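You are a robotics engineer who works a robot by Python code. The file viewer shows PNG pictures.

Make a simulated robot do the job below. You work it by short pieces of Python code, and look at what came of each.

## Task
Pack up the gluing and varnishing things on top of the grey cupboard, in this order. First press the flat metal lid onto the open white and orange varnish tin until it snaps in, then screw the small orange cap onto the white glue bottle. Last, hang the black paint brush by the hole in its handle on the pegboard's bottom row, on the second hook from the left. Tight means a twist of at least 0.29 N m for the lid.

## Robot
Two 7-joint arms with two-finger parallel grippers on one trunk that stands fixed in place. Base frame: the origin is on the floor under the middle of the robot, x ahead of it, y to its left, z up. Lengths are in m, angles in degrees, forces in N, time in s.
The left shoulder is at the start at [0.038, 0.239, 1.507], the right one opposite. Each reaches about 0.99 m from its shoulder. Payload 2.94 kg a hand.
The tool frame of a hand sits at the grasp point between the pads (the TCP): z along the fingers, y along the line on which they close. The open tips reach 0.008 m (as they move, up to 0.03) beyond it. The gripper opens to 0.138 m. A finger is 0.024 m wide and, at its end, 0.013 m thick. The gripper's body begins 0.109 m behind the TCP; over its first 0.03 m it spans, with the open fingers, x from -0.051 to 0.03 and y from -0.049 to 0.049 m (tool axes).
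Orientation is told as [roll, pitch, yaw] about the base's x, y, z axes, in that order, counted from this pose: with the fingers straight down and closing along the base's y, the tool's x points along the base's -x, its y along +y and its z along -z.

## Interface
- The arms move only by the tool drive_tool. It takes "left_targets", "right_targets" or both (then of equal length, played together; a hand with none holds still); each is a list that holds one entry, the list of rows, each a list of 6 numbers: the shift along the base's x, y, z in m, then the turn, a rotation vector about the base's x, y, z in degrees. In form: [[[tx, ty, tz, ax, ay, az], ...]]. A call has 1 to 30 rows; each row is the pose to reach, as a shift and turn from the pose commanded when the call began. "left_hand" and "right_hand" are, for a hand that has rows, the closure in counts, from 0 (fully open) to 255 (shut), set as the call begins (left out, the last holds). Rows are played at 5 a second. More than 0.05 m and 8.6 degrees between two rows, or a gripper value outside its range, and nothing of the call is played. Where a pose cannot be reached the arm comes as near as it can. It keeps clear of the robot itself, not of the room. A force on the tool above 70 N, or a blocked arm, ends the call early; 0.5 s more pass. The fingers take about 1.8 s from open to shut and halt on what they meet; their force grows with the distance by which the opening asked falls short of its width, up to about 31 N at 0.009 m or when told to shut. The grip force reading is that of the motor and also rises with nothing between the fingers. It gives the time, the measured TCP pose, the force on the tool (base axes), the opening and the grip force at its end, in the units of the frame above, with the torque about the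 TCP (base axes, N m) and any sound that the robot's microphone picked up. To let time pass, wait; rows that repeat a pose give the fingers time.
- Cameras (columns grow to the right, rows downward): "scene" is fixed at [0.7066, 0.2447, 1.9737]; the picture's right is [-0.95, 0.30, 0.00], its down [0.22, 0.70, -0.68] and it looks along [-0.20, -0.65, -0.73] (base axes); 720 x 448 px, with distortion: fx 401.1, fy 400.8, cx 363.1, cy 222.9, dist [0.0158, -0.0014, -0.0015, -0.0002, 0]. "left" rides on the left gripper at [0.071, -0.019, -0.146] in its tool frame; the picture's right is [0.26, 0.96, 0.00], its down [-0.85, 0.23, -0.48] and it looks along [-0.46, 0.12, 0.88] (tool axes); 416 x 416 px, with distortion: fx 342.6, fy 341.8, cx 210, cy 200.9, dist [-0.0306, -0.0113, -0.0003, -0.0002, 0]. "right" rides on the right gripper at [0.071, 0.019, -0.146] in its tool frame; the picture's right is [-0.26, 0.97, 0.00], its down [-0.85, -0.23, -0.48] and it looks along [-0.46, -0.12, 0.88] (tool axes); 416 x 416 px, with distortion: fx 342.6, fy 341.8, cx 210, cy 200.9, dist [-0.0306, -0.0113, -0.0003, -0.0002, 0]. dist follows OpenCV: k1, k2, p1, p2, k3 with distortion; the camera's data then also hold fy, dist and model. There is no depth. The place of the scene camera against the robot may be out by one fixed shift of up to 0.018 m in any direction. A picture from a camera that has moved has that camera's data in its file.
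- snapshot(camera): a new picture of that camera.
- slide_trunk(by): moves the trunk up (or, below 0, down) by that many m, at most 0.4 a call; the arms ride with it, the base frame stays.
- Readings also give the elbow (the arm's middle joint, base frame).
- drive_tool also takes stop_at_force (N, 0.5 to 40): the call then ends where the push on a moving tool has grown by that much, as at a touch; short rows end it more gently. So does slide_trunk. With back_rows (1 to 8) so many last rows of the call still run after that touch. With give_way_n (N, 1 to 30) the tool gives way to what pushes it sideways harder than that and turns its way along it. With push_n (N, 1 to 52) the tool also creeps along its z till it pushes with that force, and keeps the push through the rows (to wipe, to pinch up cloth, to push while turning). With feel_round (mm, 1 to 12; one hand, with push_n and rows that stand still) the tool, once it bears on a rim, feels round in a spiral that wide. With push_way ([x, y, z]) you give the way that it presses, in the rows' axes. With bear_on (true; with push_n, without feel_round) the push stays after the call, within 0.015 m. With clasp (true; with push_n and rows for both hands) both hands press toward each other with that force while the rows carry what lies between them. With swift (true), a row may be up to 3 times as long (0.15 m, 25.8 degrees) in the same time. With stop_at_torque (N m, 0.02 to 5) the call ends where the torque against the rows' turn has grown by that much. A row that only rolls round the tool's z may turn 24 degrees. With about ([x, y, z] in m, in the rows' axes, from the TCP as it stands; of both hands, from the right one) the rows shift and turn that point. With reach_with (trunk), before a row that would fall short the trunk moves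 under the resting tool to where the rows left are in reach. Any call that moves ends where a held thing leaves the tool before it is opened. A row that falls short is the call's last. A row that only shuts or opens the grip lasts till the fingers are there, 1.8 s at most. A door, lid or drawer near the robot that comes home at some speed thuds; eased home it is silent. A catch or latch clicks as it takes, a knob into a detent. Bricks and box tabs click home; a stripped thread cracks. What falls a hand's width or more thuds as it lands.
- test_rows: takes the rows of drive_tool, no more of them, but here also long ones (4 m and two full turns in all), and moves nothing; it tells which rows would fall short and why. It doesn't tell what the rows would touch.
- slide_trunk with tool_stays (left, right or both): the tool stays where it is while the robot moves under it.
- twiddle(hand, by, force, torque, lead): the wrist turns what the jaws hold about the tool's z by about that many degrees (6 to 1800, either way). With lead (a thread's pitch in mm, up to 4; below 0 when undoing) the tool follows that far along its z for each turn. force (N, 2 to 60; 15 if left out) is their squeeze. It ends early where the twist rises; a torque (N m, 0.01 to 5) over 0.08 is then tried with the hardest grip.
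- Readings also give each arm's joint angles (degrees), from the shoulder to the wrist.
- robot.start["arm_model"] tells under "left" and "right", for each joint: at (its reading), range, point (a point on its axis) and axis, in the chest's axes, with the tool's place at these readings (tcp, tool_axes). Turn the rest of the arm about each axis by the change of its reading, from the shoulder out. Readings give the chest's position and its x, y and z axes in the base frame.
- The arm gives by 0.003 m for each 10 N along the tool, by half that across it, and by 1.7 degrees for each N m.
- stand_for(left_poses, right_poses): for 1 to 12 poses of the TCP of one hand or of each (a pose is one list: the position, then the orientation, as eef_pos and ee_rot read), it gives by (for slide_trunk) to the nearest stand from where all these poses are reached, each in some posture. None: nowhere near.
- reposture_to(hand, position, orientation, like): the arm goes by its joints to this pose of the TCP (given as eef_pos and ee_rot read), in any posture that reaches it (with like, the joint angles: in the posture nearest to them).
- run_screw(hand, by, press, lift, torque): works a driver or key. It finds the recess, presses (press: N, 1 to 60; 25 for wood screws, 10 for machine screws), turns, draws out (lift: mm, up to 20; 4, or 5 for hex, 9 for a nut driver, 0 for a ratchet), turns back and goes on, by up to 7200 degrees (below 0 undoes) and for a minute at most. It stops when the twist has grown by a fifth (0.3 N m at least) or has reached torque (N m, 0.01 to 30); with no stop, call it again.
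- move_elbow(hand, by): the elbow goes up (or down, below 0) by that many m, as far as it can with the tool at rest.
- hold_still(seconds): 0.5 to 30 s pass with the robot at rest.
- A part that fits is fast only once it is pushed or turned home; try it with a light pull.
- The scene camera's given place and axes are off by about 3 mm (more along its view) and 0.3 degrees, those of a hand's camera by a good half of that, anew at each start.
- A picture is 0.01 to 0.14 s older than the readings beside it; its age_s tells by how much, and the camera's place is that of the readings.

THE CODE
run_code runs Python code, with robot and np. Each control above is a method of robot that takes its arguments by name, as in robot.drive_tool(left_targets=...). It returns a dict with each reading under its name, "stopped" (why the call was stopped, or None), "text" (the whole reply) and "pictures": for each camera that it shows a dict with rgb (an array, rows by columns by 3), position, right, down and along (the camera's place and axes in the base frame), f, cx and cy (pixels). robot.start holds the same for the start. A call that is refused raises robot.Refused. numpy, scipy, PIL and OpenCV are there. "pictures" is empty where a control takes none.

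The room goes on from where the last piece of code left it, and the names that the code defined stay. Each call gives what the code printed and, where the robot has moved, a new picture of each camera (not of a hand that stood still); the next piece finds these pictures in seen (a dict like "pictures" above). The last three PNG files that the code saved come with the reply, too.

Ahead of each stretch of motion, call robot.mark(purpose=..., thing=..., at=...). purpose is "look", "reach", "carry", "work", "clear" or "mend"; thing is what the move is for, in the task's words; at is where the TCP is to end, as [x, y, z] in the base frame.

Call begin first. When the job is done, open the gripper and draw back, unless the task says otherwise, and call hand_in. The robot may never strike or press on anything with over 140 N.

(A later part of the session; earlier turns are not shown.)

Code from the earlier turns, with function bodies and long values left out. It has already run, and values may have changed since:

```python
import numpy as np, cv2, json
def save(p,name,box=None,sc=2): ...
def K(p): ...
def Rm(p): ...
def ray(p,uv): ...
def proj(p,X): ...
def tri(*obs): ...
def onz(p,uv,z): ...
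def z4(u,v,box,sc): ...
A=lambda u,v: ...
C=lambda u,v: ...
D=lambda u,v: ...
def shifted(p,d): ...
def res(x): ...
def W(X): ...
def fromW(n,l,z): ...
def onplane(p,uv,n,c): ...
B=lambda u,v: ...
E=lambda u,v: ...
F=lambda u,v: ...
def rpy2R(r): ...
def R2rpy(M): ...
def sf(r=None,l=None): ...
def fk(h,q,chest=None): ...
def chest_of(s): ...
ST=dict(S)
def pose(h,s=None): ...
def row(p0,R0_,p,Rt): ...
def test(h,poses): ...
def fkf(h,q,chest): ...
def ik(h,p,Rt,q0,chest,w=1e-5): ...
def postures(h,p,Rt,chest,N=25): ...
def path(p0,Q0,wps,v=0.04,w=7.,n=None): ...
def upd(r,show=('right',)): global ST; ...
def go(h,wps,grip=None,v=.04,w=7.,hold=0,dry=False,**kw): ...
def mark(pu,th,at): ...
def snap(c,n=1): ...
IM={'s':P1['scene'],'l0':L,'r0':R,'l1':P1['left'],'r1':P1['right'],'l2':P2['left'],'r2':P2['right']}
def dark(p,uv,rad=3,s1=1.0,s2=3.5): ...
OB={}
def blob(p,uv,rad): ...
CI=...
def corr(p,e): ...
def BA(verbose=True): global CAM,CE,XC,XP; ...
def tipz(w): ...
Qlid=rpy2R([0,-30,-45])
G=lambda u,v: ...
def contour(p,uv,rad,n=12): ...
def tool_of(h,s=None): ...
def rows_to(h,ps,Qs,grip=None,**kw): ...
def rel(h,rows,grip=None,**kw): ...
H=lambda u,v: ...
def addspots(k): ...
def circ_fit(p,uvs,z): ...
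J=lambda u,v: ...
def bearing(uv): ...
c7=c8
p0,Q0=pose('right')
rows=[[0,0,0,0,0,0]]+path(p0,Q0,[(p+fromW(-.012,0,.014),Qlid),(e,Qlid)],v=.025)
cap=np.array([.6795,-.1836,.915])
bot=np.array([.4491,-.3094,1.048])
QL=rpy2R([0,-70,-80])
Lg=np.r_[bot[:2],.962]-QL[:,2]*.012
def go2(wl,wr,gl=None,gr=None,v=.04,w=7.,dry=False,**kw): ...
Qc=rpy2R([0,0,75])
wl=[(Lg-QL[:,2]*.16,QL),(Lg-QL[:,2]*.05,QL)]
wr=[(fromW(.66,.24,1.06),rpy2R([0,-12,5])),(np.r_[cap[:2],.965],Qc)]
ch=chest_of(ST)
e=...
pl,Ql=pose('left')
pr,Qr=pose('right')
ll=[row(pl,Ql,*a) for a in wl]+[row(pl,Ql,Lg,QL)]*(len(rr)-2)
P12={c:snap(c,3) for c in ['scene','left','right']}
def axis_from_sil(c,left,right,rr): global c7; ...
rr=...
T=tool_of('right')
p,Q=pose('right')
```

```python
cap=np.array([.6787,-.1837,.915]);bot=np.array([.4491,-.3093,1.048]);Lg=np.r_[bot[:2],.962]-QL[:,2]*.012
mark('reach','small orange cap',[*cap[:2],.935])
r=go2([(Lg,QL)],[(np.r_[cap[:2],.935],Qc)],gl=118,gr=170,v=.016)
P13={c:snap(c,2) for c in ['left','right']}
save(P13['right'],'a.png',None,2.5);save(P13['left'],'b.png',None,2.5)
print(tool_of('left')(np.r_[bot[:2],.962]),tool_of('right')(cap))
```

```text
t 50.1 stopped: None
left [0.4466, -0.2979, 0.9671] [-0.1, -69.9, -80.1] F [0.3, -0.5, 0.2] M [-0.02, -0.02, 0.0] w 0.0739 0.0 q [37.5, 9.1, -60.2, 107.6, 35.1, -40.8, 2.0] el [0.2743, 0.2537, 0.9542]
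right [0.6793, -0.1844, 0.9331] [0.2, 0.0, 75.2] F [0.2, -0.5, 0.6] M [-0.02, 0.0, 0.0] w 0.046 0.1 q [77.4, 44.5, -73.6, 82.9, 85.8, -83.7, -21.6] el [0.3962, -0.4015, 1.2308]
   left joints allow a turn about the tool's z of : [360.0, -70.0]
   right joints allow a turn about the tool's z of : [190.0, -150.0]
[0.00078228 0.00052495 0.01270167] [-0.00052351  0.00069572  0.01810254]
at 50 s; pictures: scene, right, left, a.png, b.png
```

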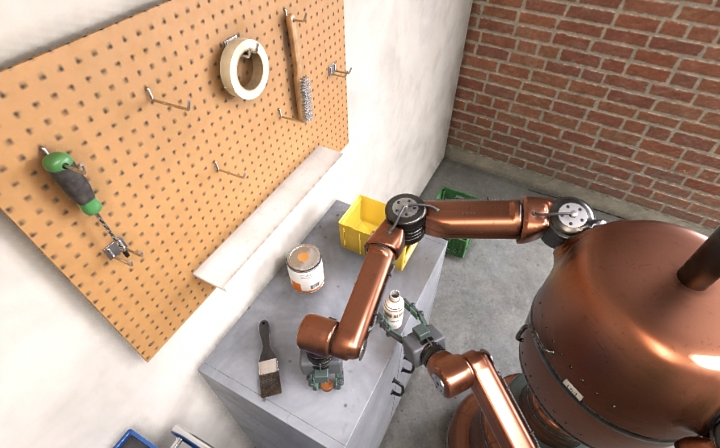

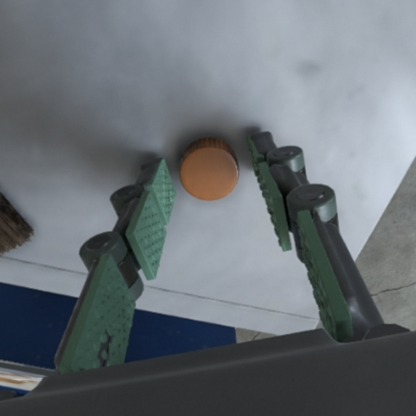

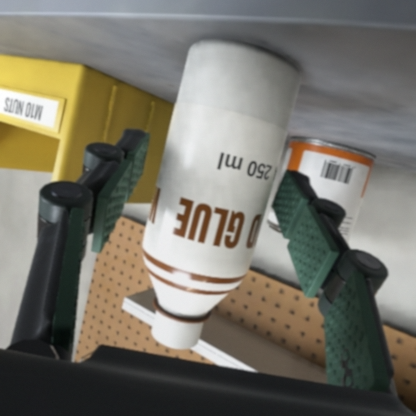

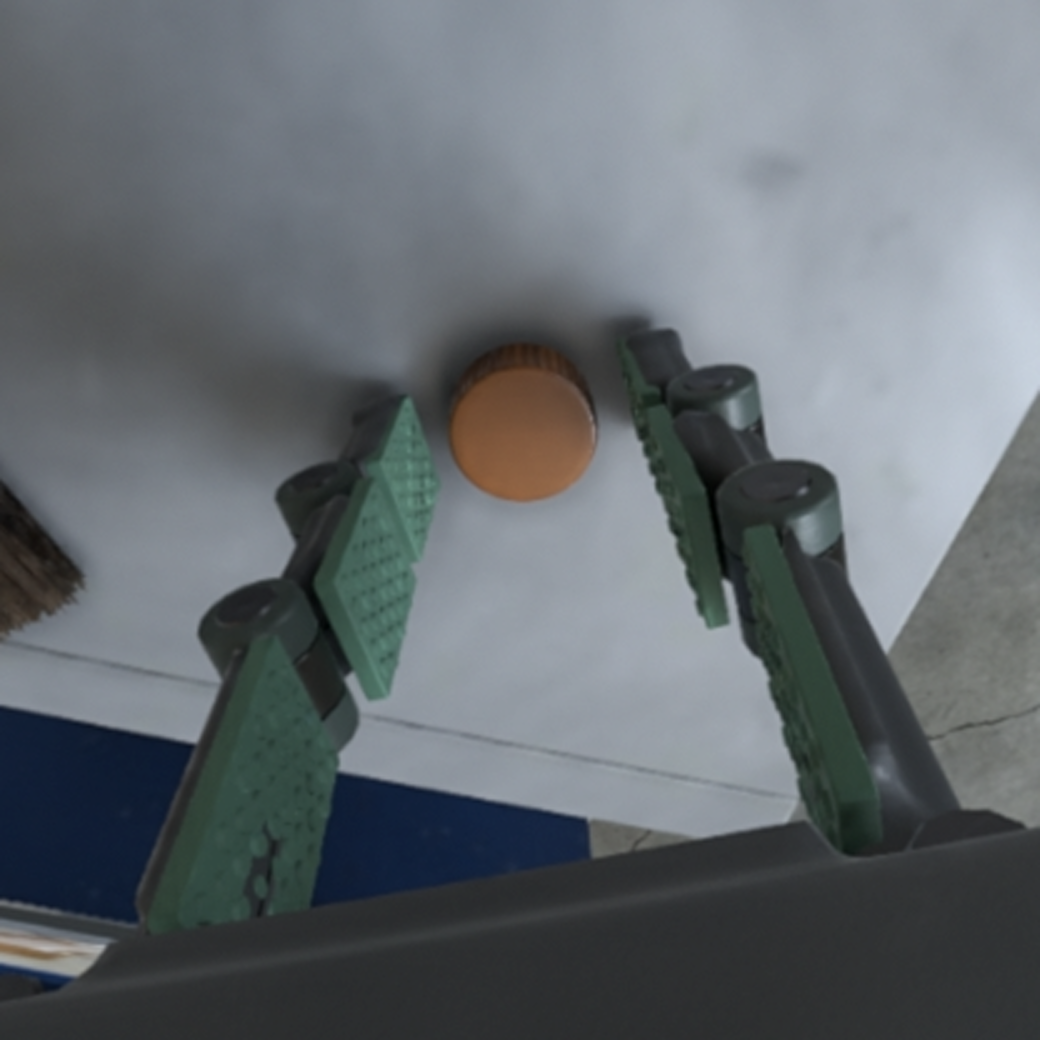

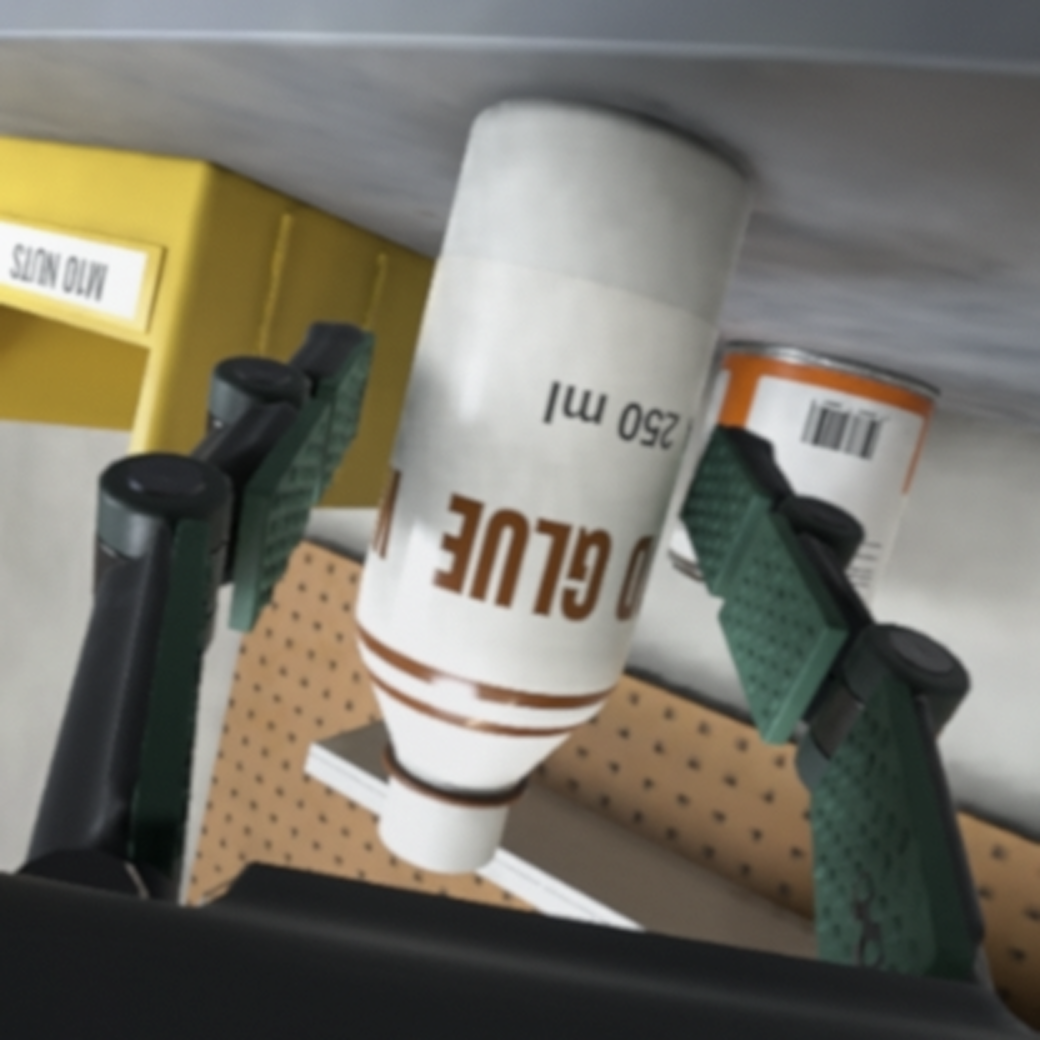

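```python
c13=corr(P13['right'],CE['r'])
ct=[G(*a) for a in [(451,434),(472,387),(523,368),(574,388),(596,435),(574,482),(523,502),(472,482)]]
for z in [.913,.914,.915,.916]:
    c,rr,sd=circ_fit(c13,ct,z);print(c.round(4),rr.round(4),tool_of('right')(c).round(4))
r=upd(robot.drive_tool(left_targets=[[[0,0,0,0,0,0]]*4],right_targets=[[[-.0004,.0004,.0015,0,0,0]]*4],left_hand=255,right_hand=255),('left','right'))
P14={c:snap(c,2) for c in ['left','right']};ST14=dict(ST)
save(P14['right'],'a.png',None,2.5);save(P14['left'],'b.png',None,2.5)
Qb=rpy2R([0,0,205])
p=pose('right')[0]
wr=[(p+[-.003,-.002,.04],rpy2R([0,0,82])),([.60,-.235,1.075],rpy2R([0,0,135])),(np.r_[bot[:2],1.10],Qb)]
print(go('right',wr,dry=True))
```

```text
[ 0.6788 -0.1825  0.913 ] 0.0156 [-0.0017  0.0009  0.0201]
[ 0.6786 -0.1829  0.914 ] 0.0155 [-0.0013  0.001   0.0191]
[ 0.6783 -0.1833  0.915 ] 0.0154 [-0.0009  0.0012  0.0181]
[ 0.6781 -0.1837  0.916 ] 0.0154 [-0.0004  0.0013  0.0171]
t 51.3 stopped: None
left [0.4481, -0.2993, 0.9672] [-0.2, -70.1, -79.9] F [-0.7, 1.2, 1.2] M [0.0, -0.03, -0.01] w 0.0536 30.3 q [37.6, 9.1, -60.1, 107.5, 35.2, -40.9, 2.0] el [0.2719, 0.2523, 0.952]
right [0.6775, -0.1841, 0.9331] [0.1, 0.1, 75.3] F [-0.4, 0.7, 0.8] M [0.01, -0.01, -0.02] w 0.0314 30.2 q [77.4, 44.7, -73.6, 83.4, 85.6, -83.7, -21.2] el [0.3954, -0.4032, 1.2321]
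   left_mean force : [-0.28, 0.21, 0.52]
   right_mean force : [0.1, -0.48, 0.05]
   left joints allow a turn about the tool's z of : [360.0, -70.0]
   right joints allow a turn about the tool's z of : [190.0, -150.0]
(25, 'every row is in reach')
at 51 s; pictures: scene, right, left, a.png, b.png
```

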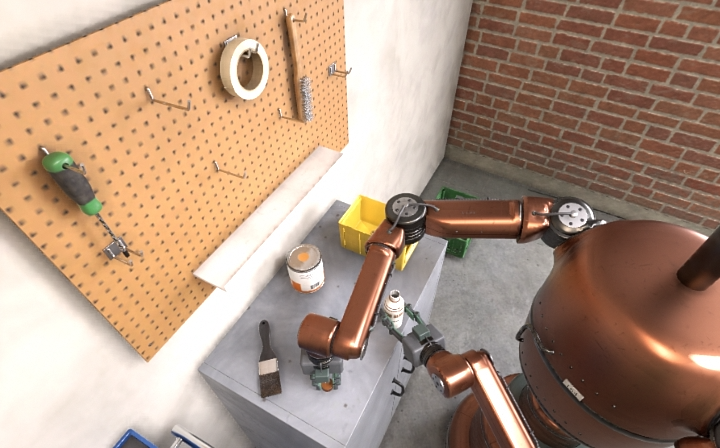

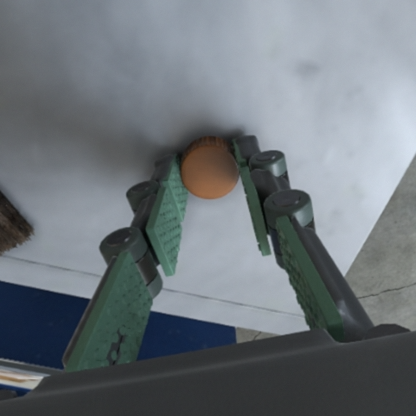

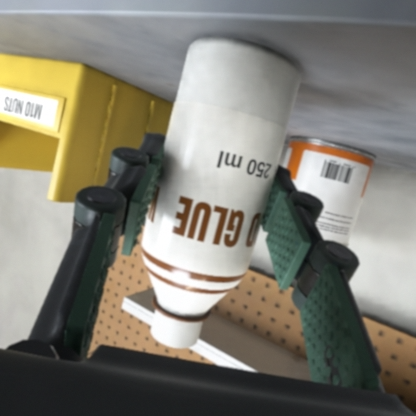

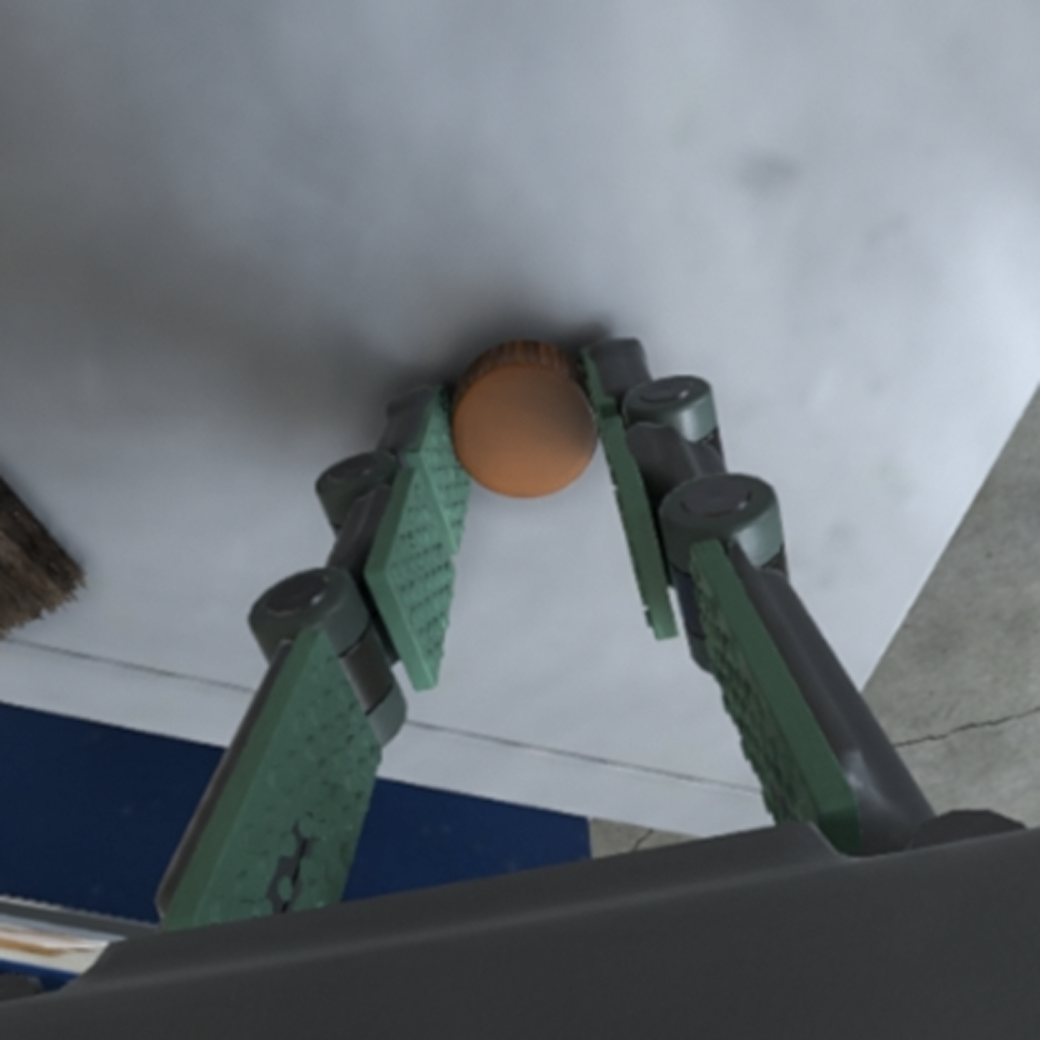

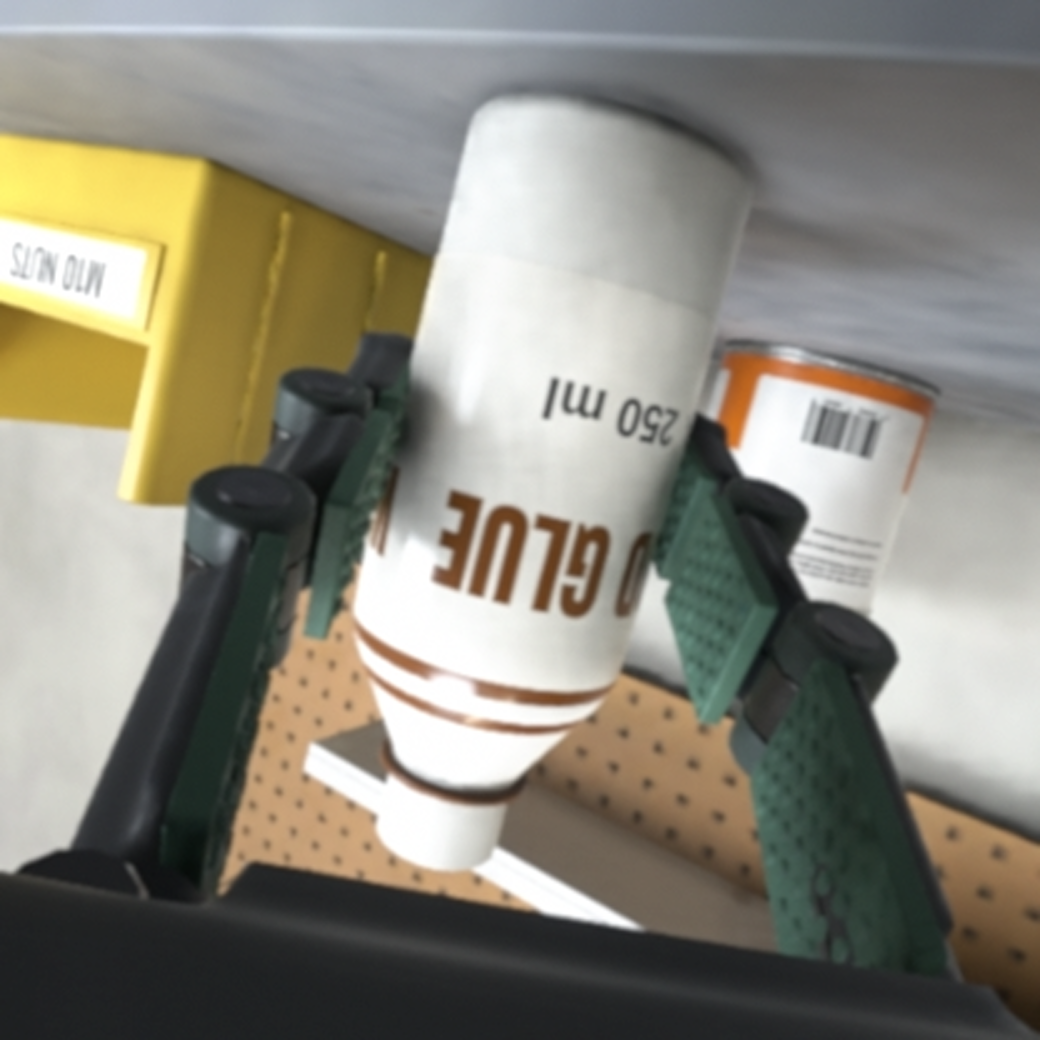

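```python
mark('carry','small orange cap',[*bot[:2],1.075])
wr=[(p+[-.003,-.002,.04],rpy2R([0,0,82])),([.61,-.228,1.07],rpy2R([0,0,135])),(np.r_[bot[:2]+[.041,.02],1.10],Qb)]
r=go('right',wr)
P15={c:snap(c,3) for c in ['scene','left','right']};ST15=dict(ST)
save(P15['right'],'a.png',(110,90,310,290),5)
```

```text
t 56.7 stopped: None
right [0.4903, -0.2875, 1.1013] [-0.2, -0.2, -155.3] F [0.2, -0.4, 0.2] M [-0.01, 0.02, -0.03] w 0.0314 30.5 q [77.4, 79.8, -57.7, 125.8, 103.5, -93.9, -140.2] el [0.2541, -0.5604, 1.3274]
   right joints allow a turn about the tool's z of : [310.0, -30.0]
at 57 s; pictures: scene, right, a.png
```

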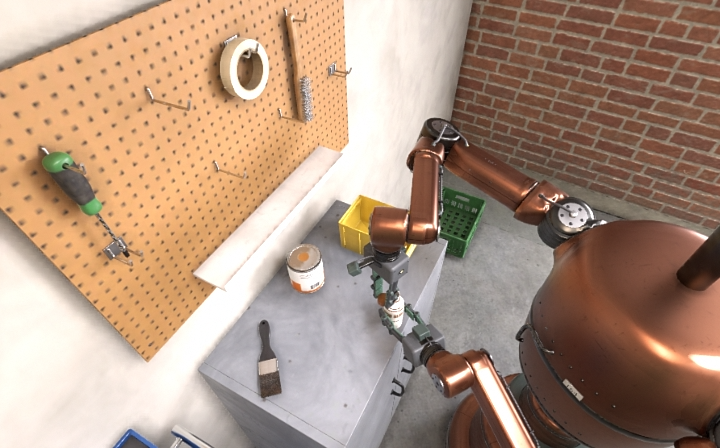

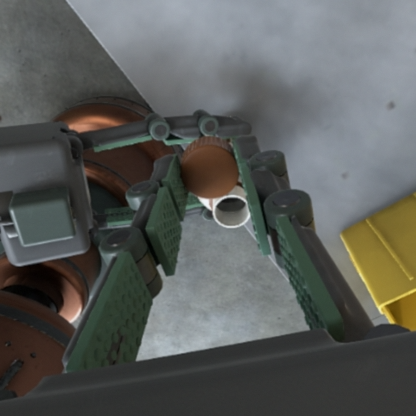

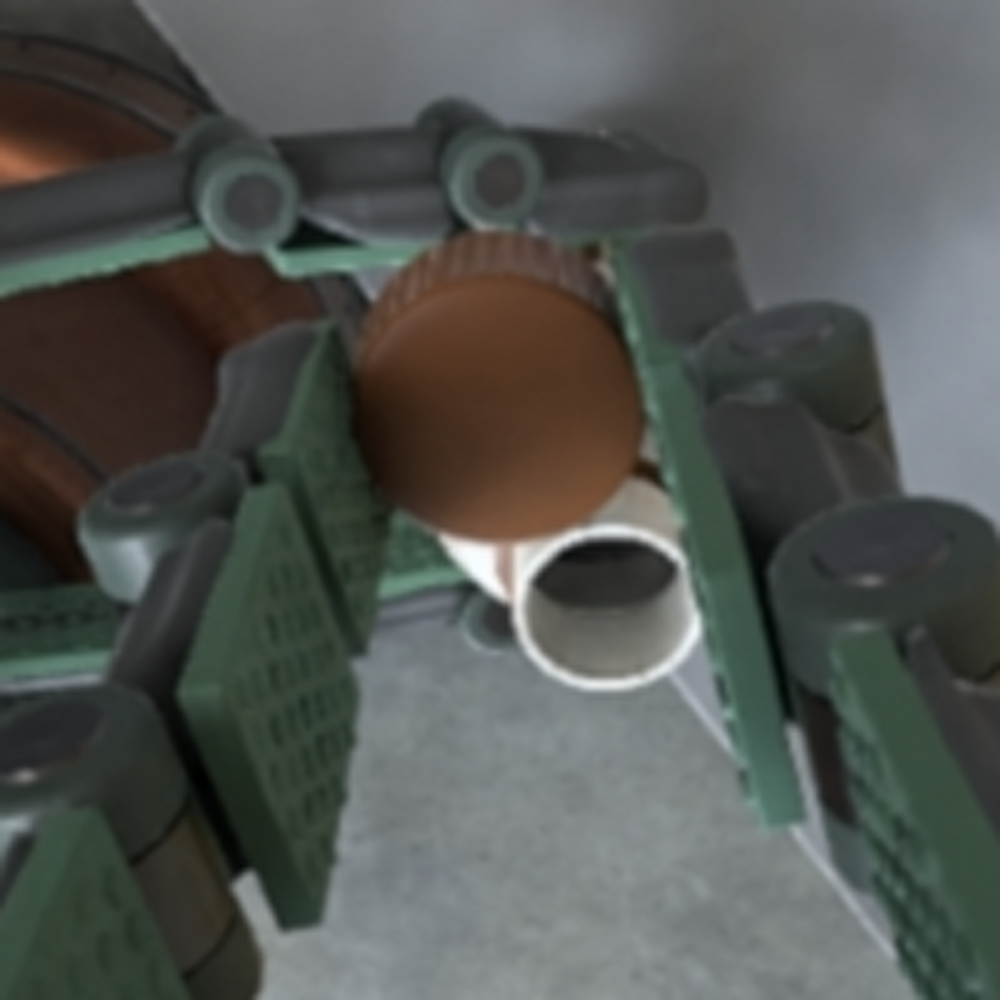

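```python
c15=corr(P15['right'],CE['r']);l15=corr(P15['left'],CE['l']);M_=lambda u,v:z4(u,v,(110,90),5)
mo=[M_(*a) for a in [(511,610),(535,552),(612,522),(675,545),(678,661),(605,692),(540,668)]]
for z in [1.046,1.048,1.050]:
    c,rr,sd=circ_fit(c15,mo,z);print('mouth',c.round(4),rr.round(4),sd.round(5))
print(tri((c15,M_(608,607)),(l15,G(436,839))))
ct=[M_(*a) for a in [(355,405),(400,310),(500,273),(600,310),(645,410),(600,503),(498,541),(398,502)]]
for z in [.016,.0175,.019]:
    c,rr,sd=circ_fit(c15,ct,1.1013-z);print(rr.round(4),tool_of('right')(c).round(4))
```

```text
mouth [ 0.4485 -0.309   1.046 ] 0.0134 0.00015
mouth [ 0.4496 -0.3087  1.048 ] 0.0133 0.00015
mouth [ 0.4508 -0.3083  1.05  ] 0.0132 0.00015
(array([ 0.4494, -0.3088,  1.0477]), [0.0003, 0.0003])
0.0152 [0.0024 0.0003 0.016 ]
0.0154 [0.0018 0.0001 0.0175]
0.0155 [ 0.0012 -0.0001  0.019 ]
at 57 s; pictures: none, as the robot has not moved
```

```python
mouth=np.array([.4494,-.3088,1.048]);tg=mouth-Qb[:,0]*.0012
r=go('right',[(np.r_[tg[:2]+[.012,.006],1.093],Qb),(np.r_[tg[:2],1.086],Qb)],v=.014)
P16={c:snap(c,2) for c in ['left','right']}
save(P16['right'],'a.png',(110,90,310,290),5);save(P16['left'],'b.png',(110,270,260,400),7)
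print(tg-pose('right')[0])
```

```text
t 58.3 stopped: None
right [0.4508, -0.3109, 1.0867] [-0.1, -0.2, -154.7] F [0.3, -0.8, -0.3] M [-0.01, 0.01, 0.01] w 0.0314 30.2 q [73.6, 87.0, -56.5, 133.1, 103.9, -90.4, -141.0] el [0.2179, -0.5768, 1.3356]
   right joints allow a turn about the tool's z of : [310.0, -30.0]
[-0.00248757  0.00159286 -0.0387    ]
at 58 s; pictures: scene, right, a.png, b.png
```

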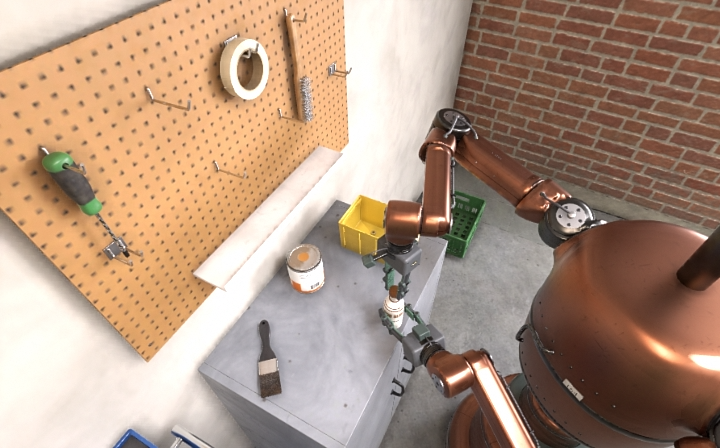

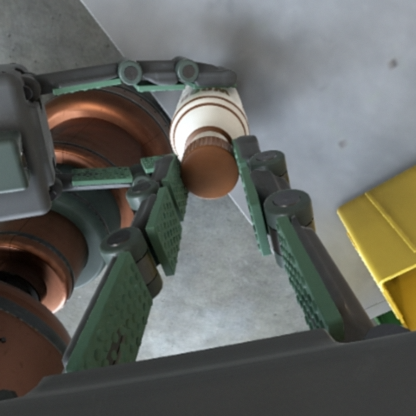

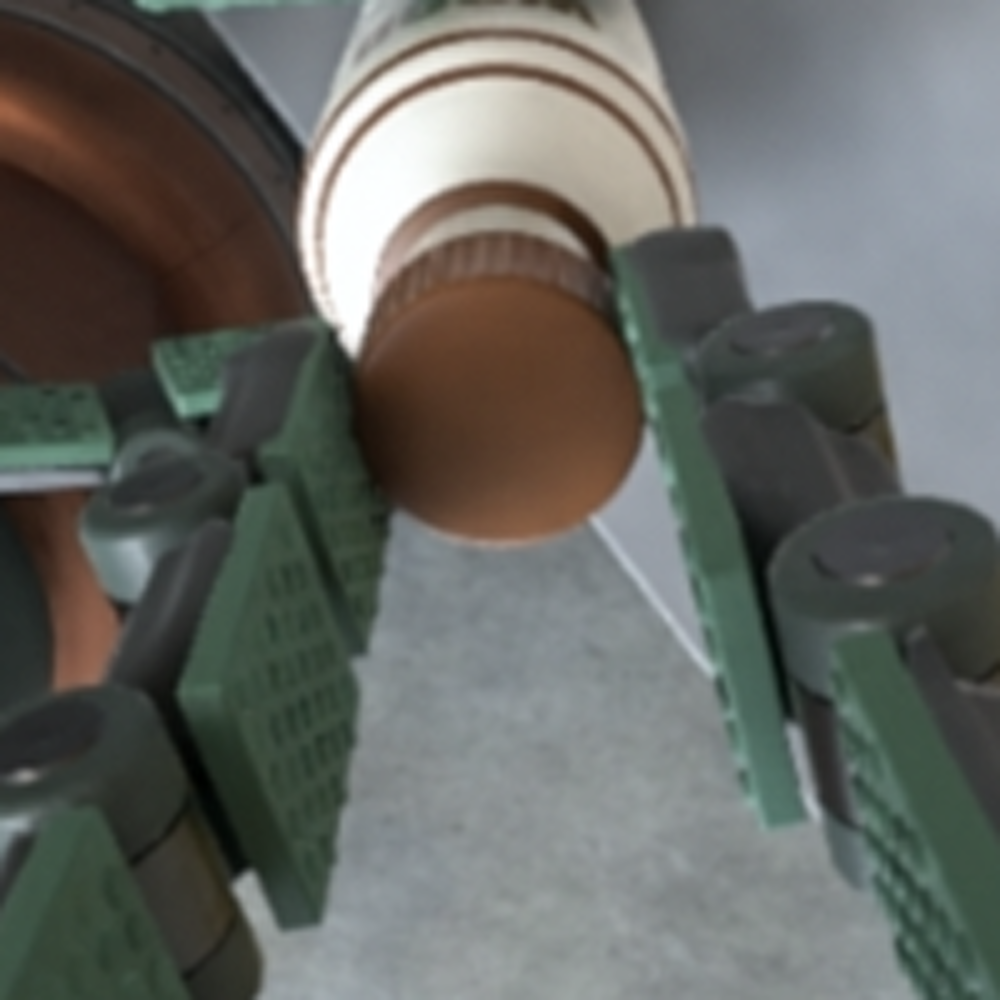

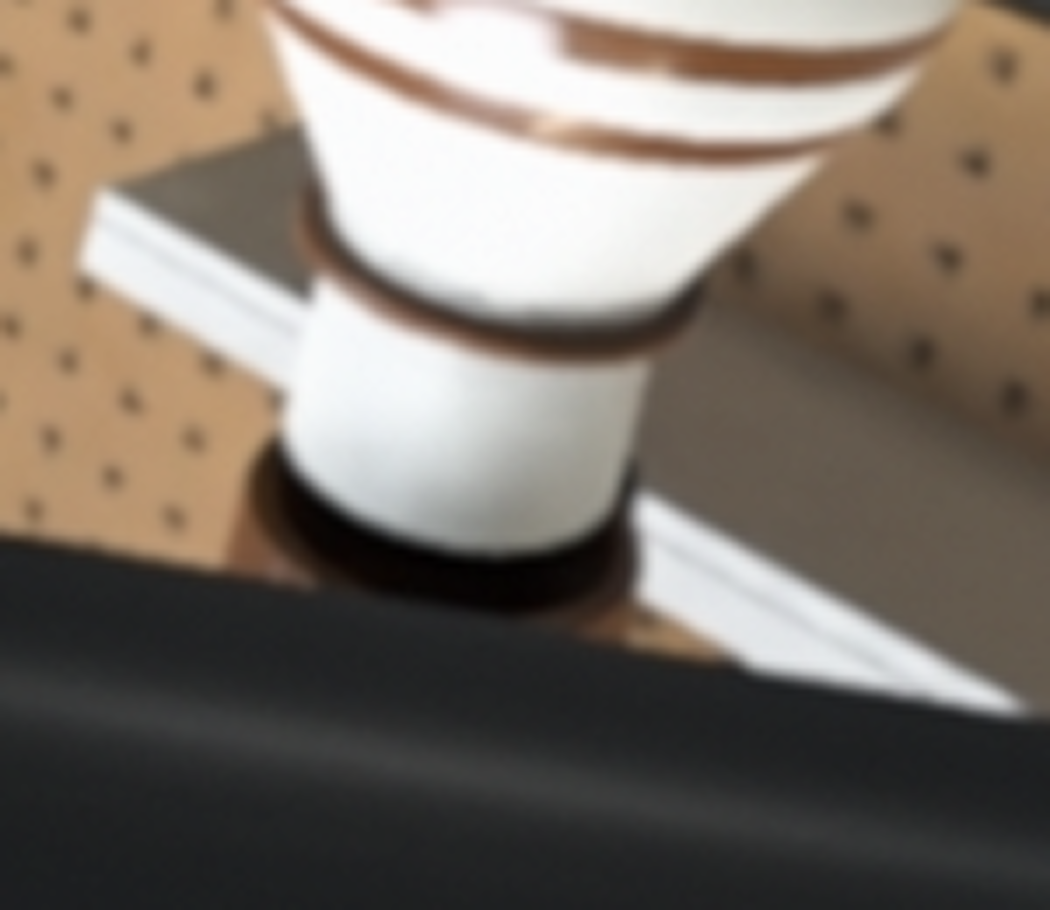

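```python
c16=corr(P16['right'],CE['r']);l16=corr(P16['left'],CE['l']);N_=lambda u,v:z4(u,v,(110,270),7)
def bear(c,uv): o,d=ray(c,uv);return np.arctan2(d[1],d[0])
bn=[bear(l16,N_(300,340)),bear(l16,N_(638,440))];bc=[bear(l16,N_(232,540)),bear(l16,N_(633,615))]
print('left view: cap - neck lateral',(np.mean(bc)-np.mean(bn))*.172, np.diff(bn)*.172,np.diff(bc)*.172, np.degrees(np.mean(bn)))
bb=[bear(c16,M_(298,215)),bear(c16,M_(693,185))];bc=[bear(c16,M_(355,405)),bear(c16,M_(645,405))]
print('right view: cap - bottle',(np.mean(bc)-np.mean(bb))*.073,np.degrees(np.mean(bb)),.028/np.sin(abs(np.diff(bb))/2),.0156/np.sin(abs(np.diff(bc))/2))
ring=[M_(*a) for a in [(320,230),(345,150),(410,90),(495,69),(580,88),(645,140),(675,215)]]
for z in [1.012,1.015,1.018]:
    c,rr,sd=circ_fit(c16,ring,z);print(rr.round(4),tool_of('right')(c).round(4))
print(onplane(l16,N_(600,140),np.array([0,1.,0]),-.3088+.025))
```

```text
left view: cap - neck lateral 0.0009179016070570771 [0.02687453] [0.03144017] -73.04115763382487
right view: cap - bottle 2.747956362504089e-05 9.591871418097698 [0.07805258] [0.07633792]
0.0243 [ 0.0012 -0.0019  0.0747]
0.0239 [ 0.0021 -0.0017  0.0717]
0.0236 [ 0.0031 -0.0014  0.0687]
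[ 0.44572506 -0.2838      1.00951228]
at 58 s; pictures: none, as the robot has not moved
```

```python
d=np.array([-.0016,.0015,0])
r=rel('right',[d*.8-[0,0,.001],d-[0,0,.0025]]+[d-[0,0,z] for z in np.arange(.004,.021,.0013)],stop_at_force=4)
P17={c:snap(c,2) for c in ['left','right']}
save(P17['right'],'a.png',(110,90,310,290),5);save(P17['left'],'b.png',(110,270,260,400),7)
print(tg-pose('right')[0],ST['left_wrist_force'],ST['left_moment'])
```

```text
t 61.3 stopped: stopped in row 12 (right hand): the force on the tool changed by as much as was asked; the commanded pose now lies on the row's line, as far along as the tool got
right [0.4479, -0.3109, 1.0723] [0.3, 0.3, -154.9] F [1.7, -2.1, -1.7] M [-0.02, -0.1, -0.01] w 0.0314 30.6 q [73.5, 87.5, -58.9, 134.7, 101.7, -88.1, -140.3] el [0.2115, -0.5781, 1.3343]
   right joints allow a turn about the tool's z of : [310.0, -30.0]
   stopped in row 12 (right hand) : the force on the tool changed by as much as was asked; the commanded pose now lies on the row's line, as far along as the tool got
[ 0.00041243  0.00159286 -0.0243    ] [-2.4, 0.5, -0.3] [-0.05, -0.14, 0.02]
at 61 s; pictures: scene, right, a.png, b.png
```

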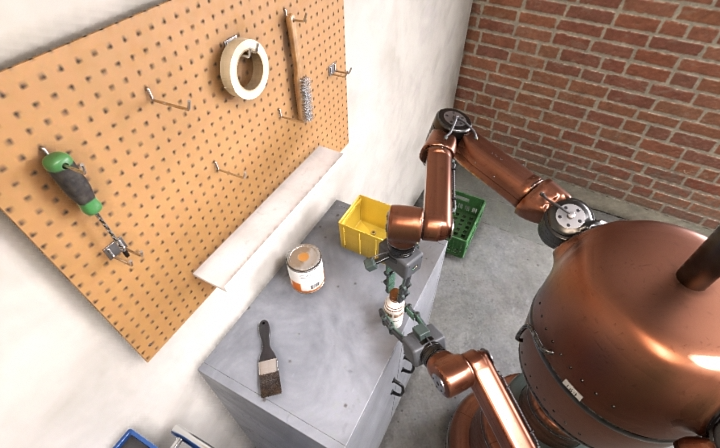

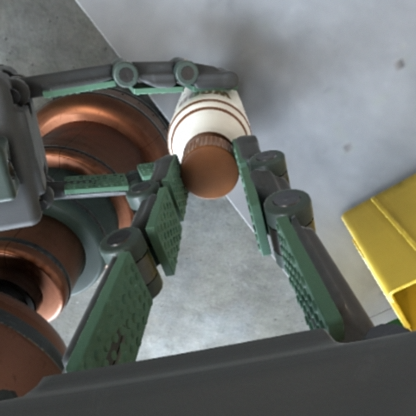

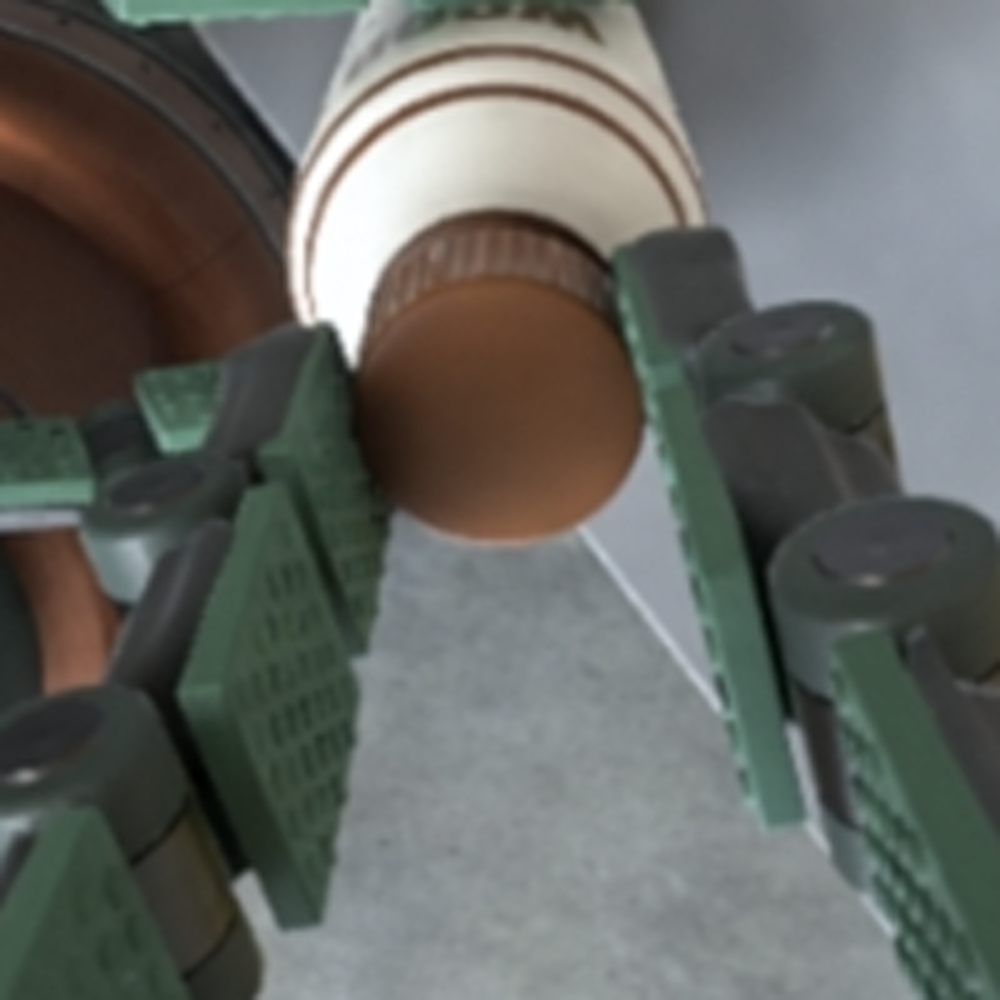

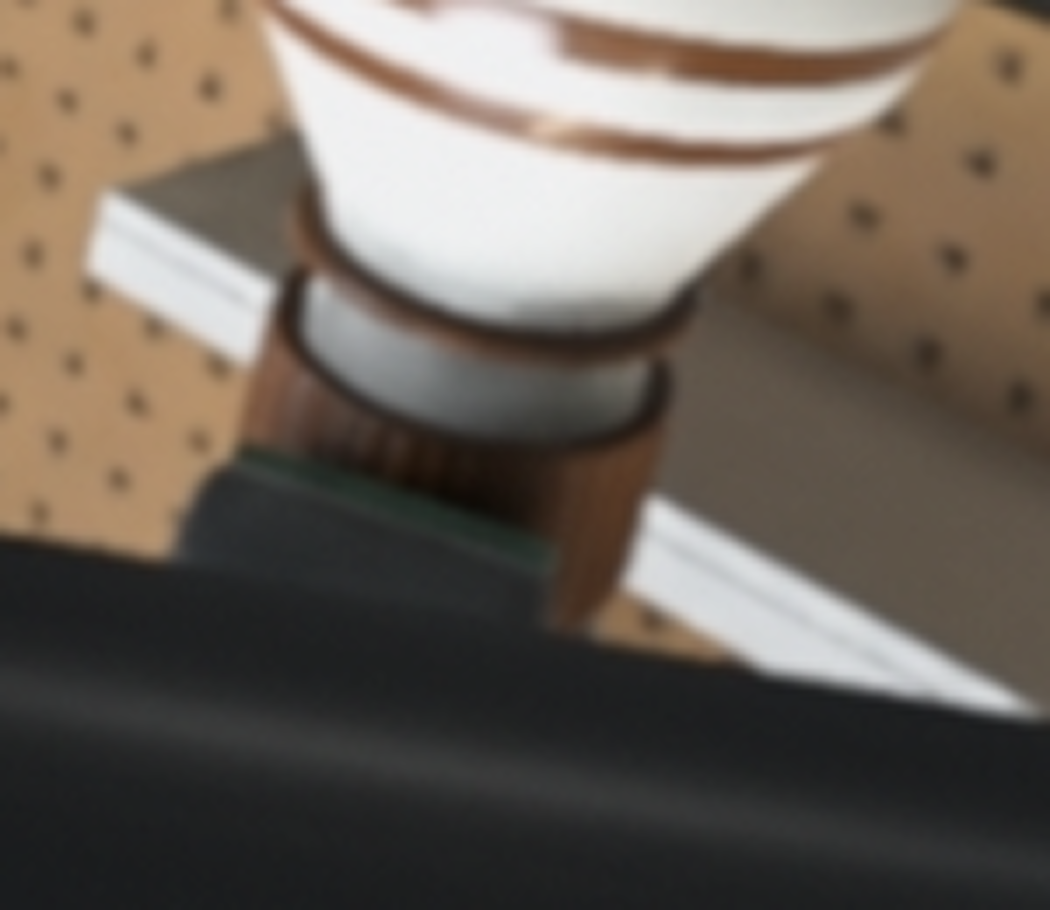

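```python
mark('work','small orange cap',[.449,-.309,1.069])
ang=np.cumsum([5]+[11]*17+[9,8]+[7]*10)
ab=[float(x) for x in pose('right')[1][:,0]*.001]
r=rel('right',[[.0003,-.0002,0,0,0,-a] for a in ang],push_n=5,stop_at_torque=.14,about=ab)
print(ang[-1],ST['left_wrist_force'],ST['left_moment'])
P18={c:snap(c,2) for c in ['left']}
save(P18['left'],'b.png',(110,130,310,400),4)
```

```text
t 67.3 stopped: stopped in row 28 (right hand): the torque grew by the amount asked; the commanded pose is now the measured one
right [0.4493, -0.3105, 1.0701] [-0.1, -0.1, -44.6] F [0.2, -0.6, 1.1] M [-0.02, 0.01, -0.25] w 0.0314 30.8 q [74.7, 87.5, -61.0, 134.2, 101.7, -87.5, 109.0] el [0.2116, -0.5788, 1.3355]
   right joints allow a turn about the tool's z of : [60.0, -280.0]
   stopped in row 28 (right hand) : the torque grew by the amount asked; the commanded pose is now the measured one
279 [0.6, 1.7, -0.3] [0.03, -0.03, 0.24]
at 67 s; pictures: scene, right, b.png
```

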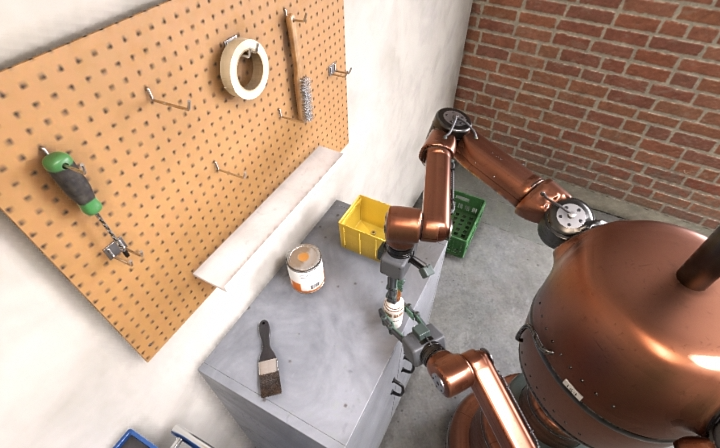

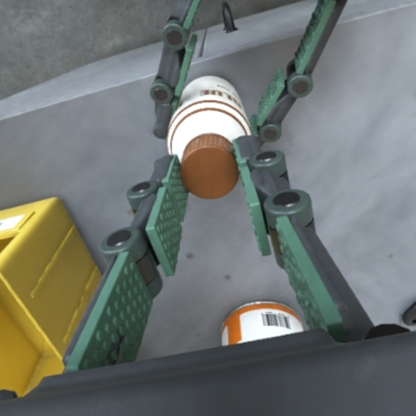

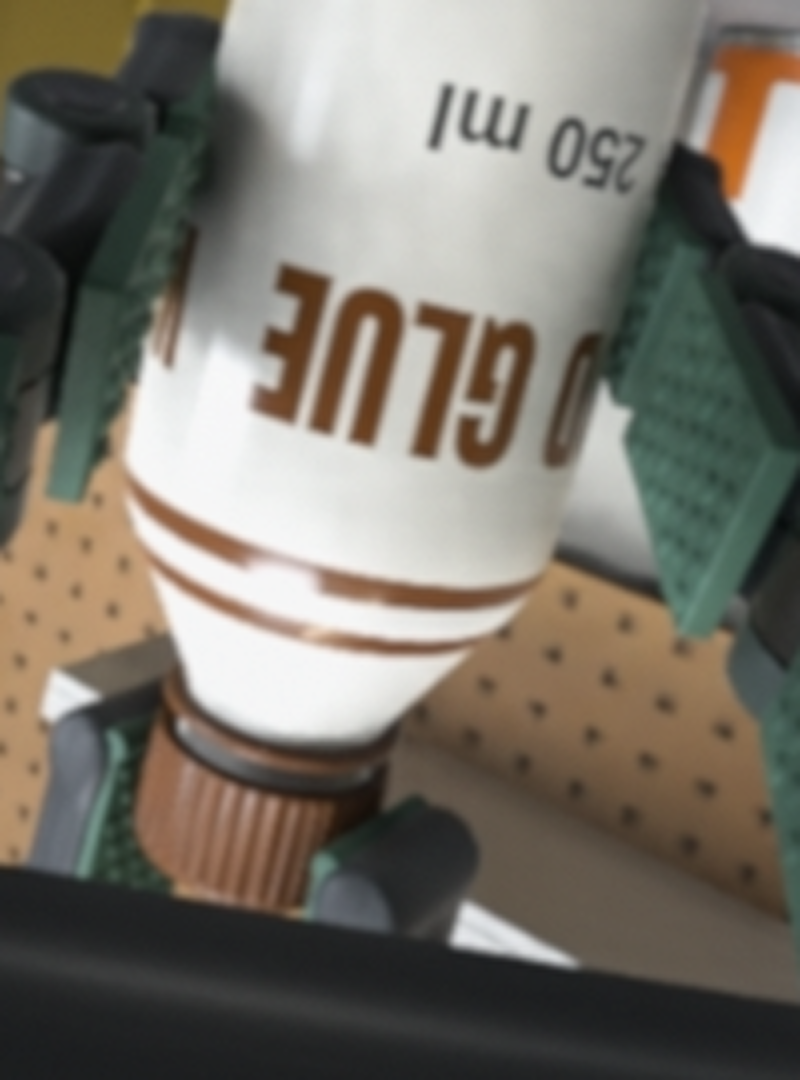

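```python
ab=[float(x) for x in pose('right')[1][:,0]*.001]
r=rel('right',[[0,0,-.0003,0,0,-a] for a in [1,2,3,4,5,6]],about=ab,stop_at_torque=.62)
print(ST['left_wrist_force'],ST['left_moment'])
```

```text
t 68.8 stopped: None
right [0.449, -0.31, 1.0701] [-0.2, -0.3, -49.6] F [-0.7, -1.0, 1.9] M [-0.07, 0.02, 0.32] w 0.0314 30.9 q [74.8, 87.4, -61.1, 134.3, 101.6, -87.6, 114.2] el [0.2116, -0.5788, 1.3355]
   right joints allow a turn about the tool's z of : [50.0, -280.0]
[-0.4, 0.5, 0.5] [-0.08, -0.01, -0.3]
at 69 s; pictures: scene, right
```

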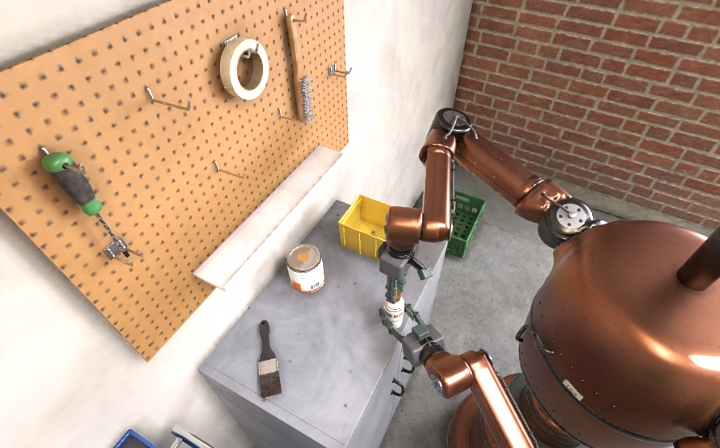

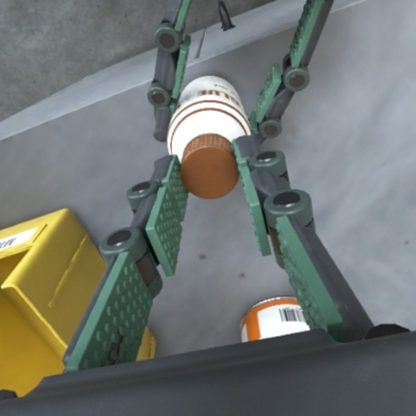

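```python
r=rel('right',[[0,0,0,0,0,-a] for a in [1,2,3,4,5]],about=ab,stop_at_torque=.15)
print(ST['left_wrist_force'],ST['left_moment'])
P19={c:snap(c,2) for c in ['left']}
save(P19['left'],'b.png',(110,130,310,400),4)
```

```text
t 70.3 stopped: None
right [0.4495, -0.31, 1.0685] [-0.2, -0.1, -54.4] F [0.1, -0.6, 1.1] M [0.0, -0.01, 0.37] w 0.0314 30.8 q [74.9, 87.3, -61.1, 134.2, 101.8, -87.6, 118.9] el [0.2135, -0.5789, 1.337]
   right joints allow a turn about the tool's z of : [50.0, -290.0]
[-0.1, 0.2, 1.2] [-0.04, 0.04, -0.42]
at 70 s; pictures: scene, right, b.png
```

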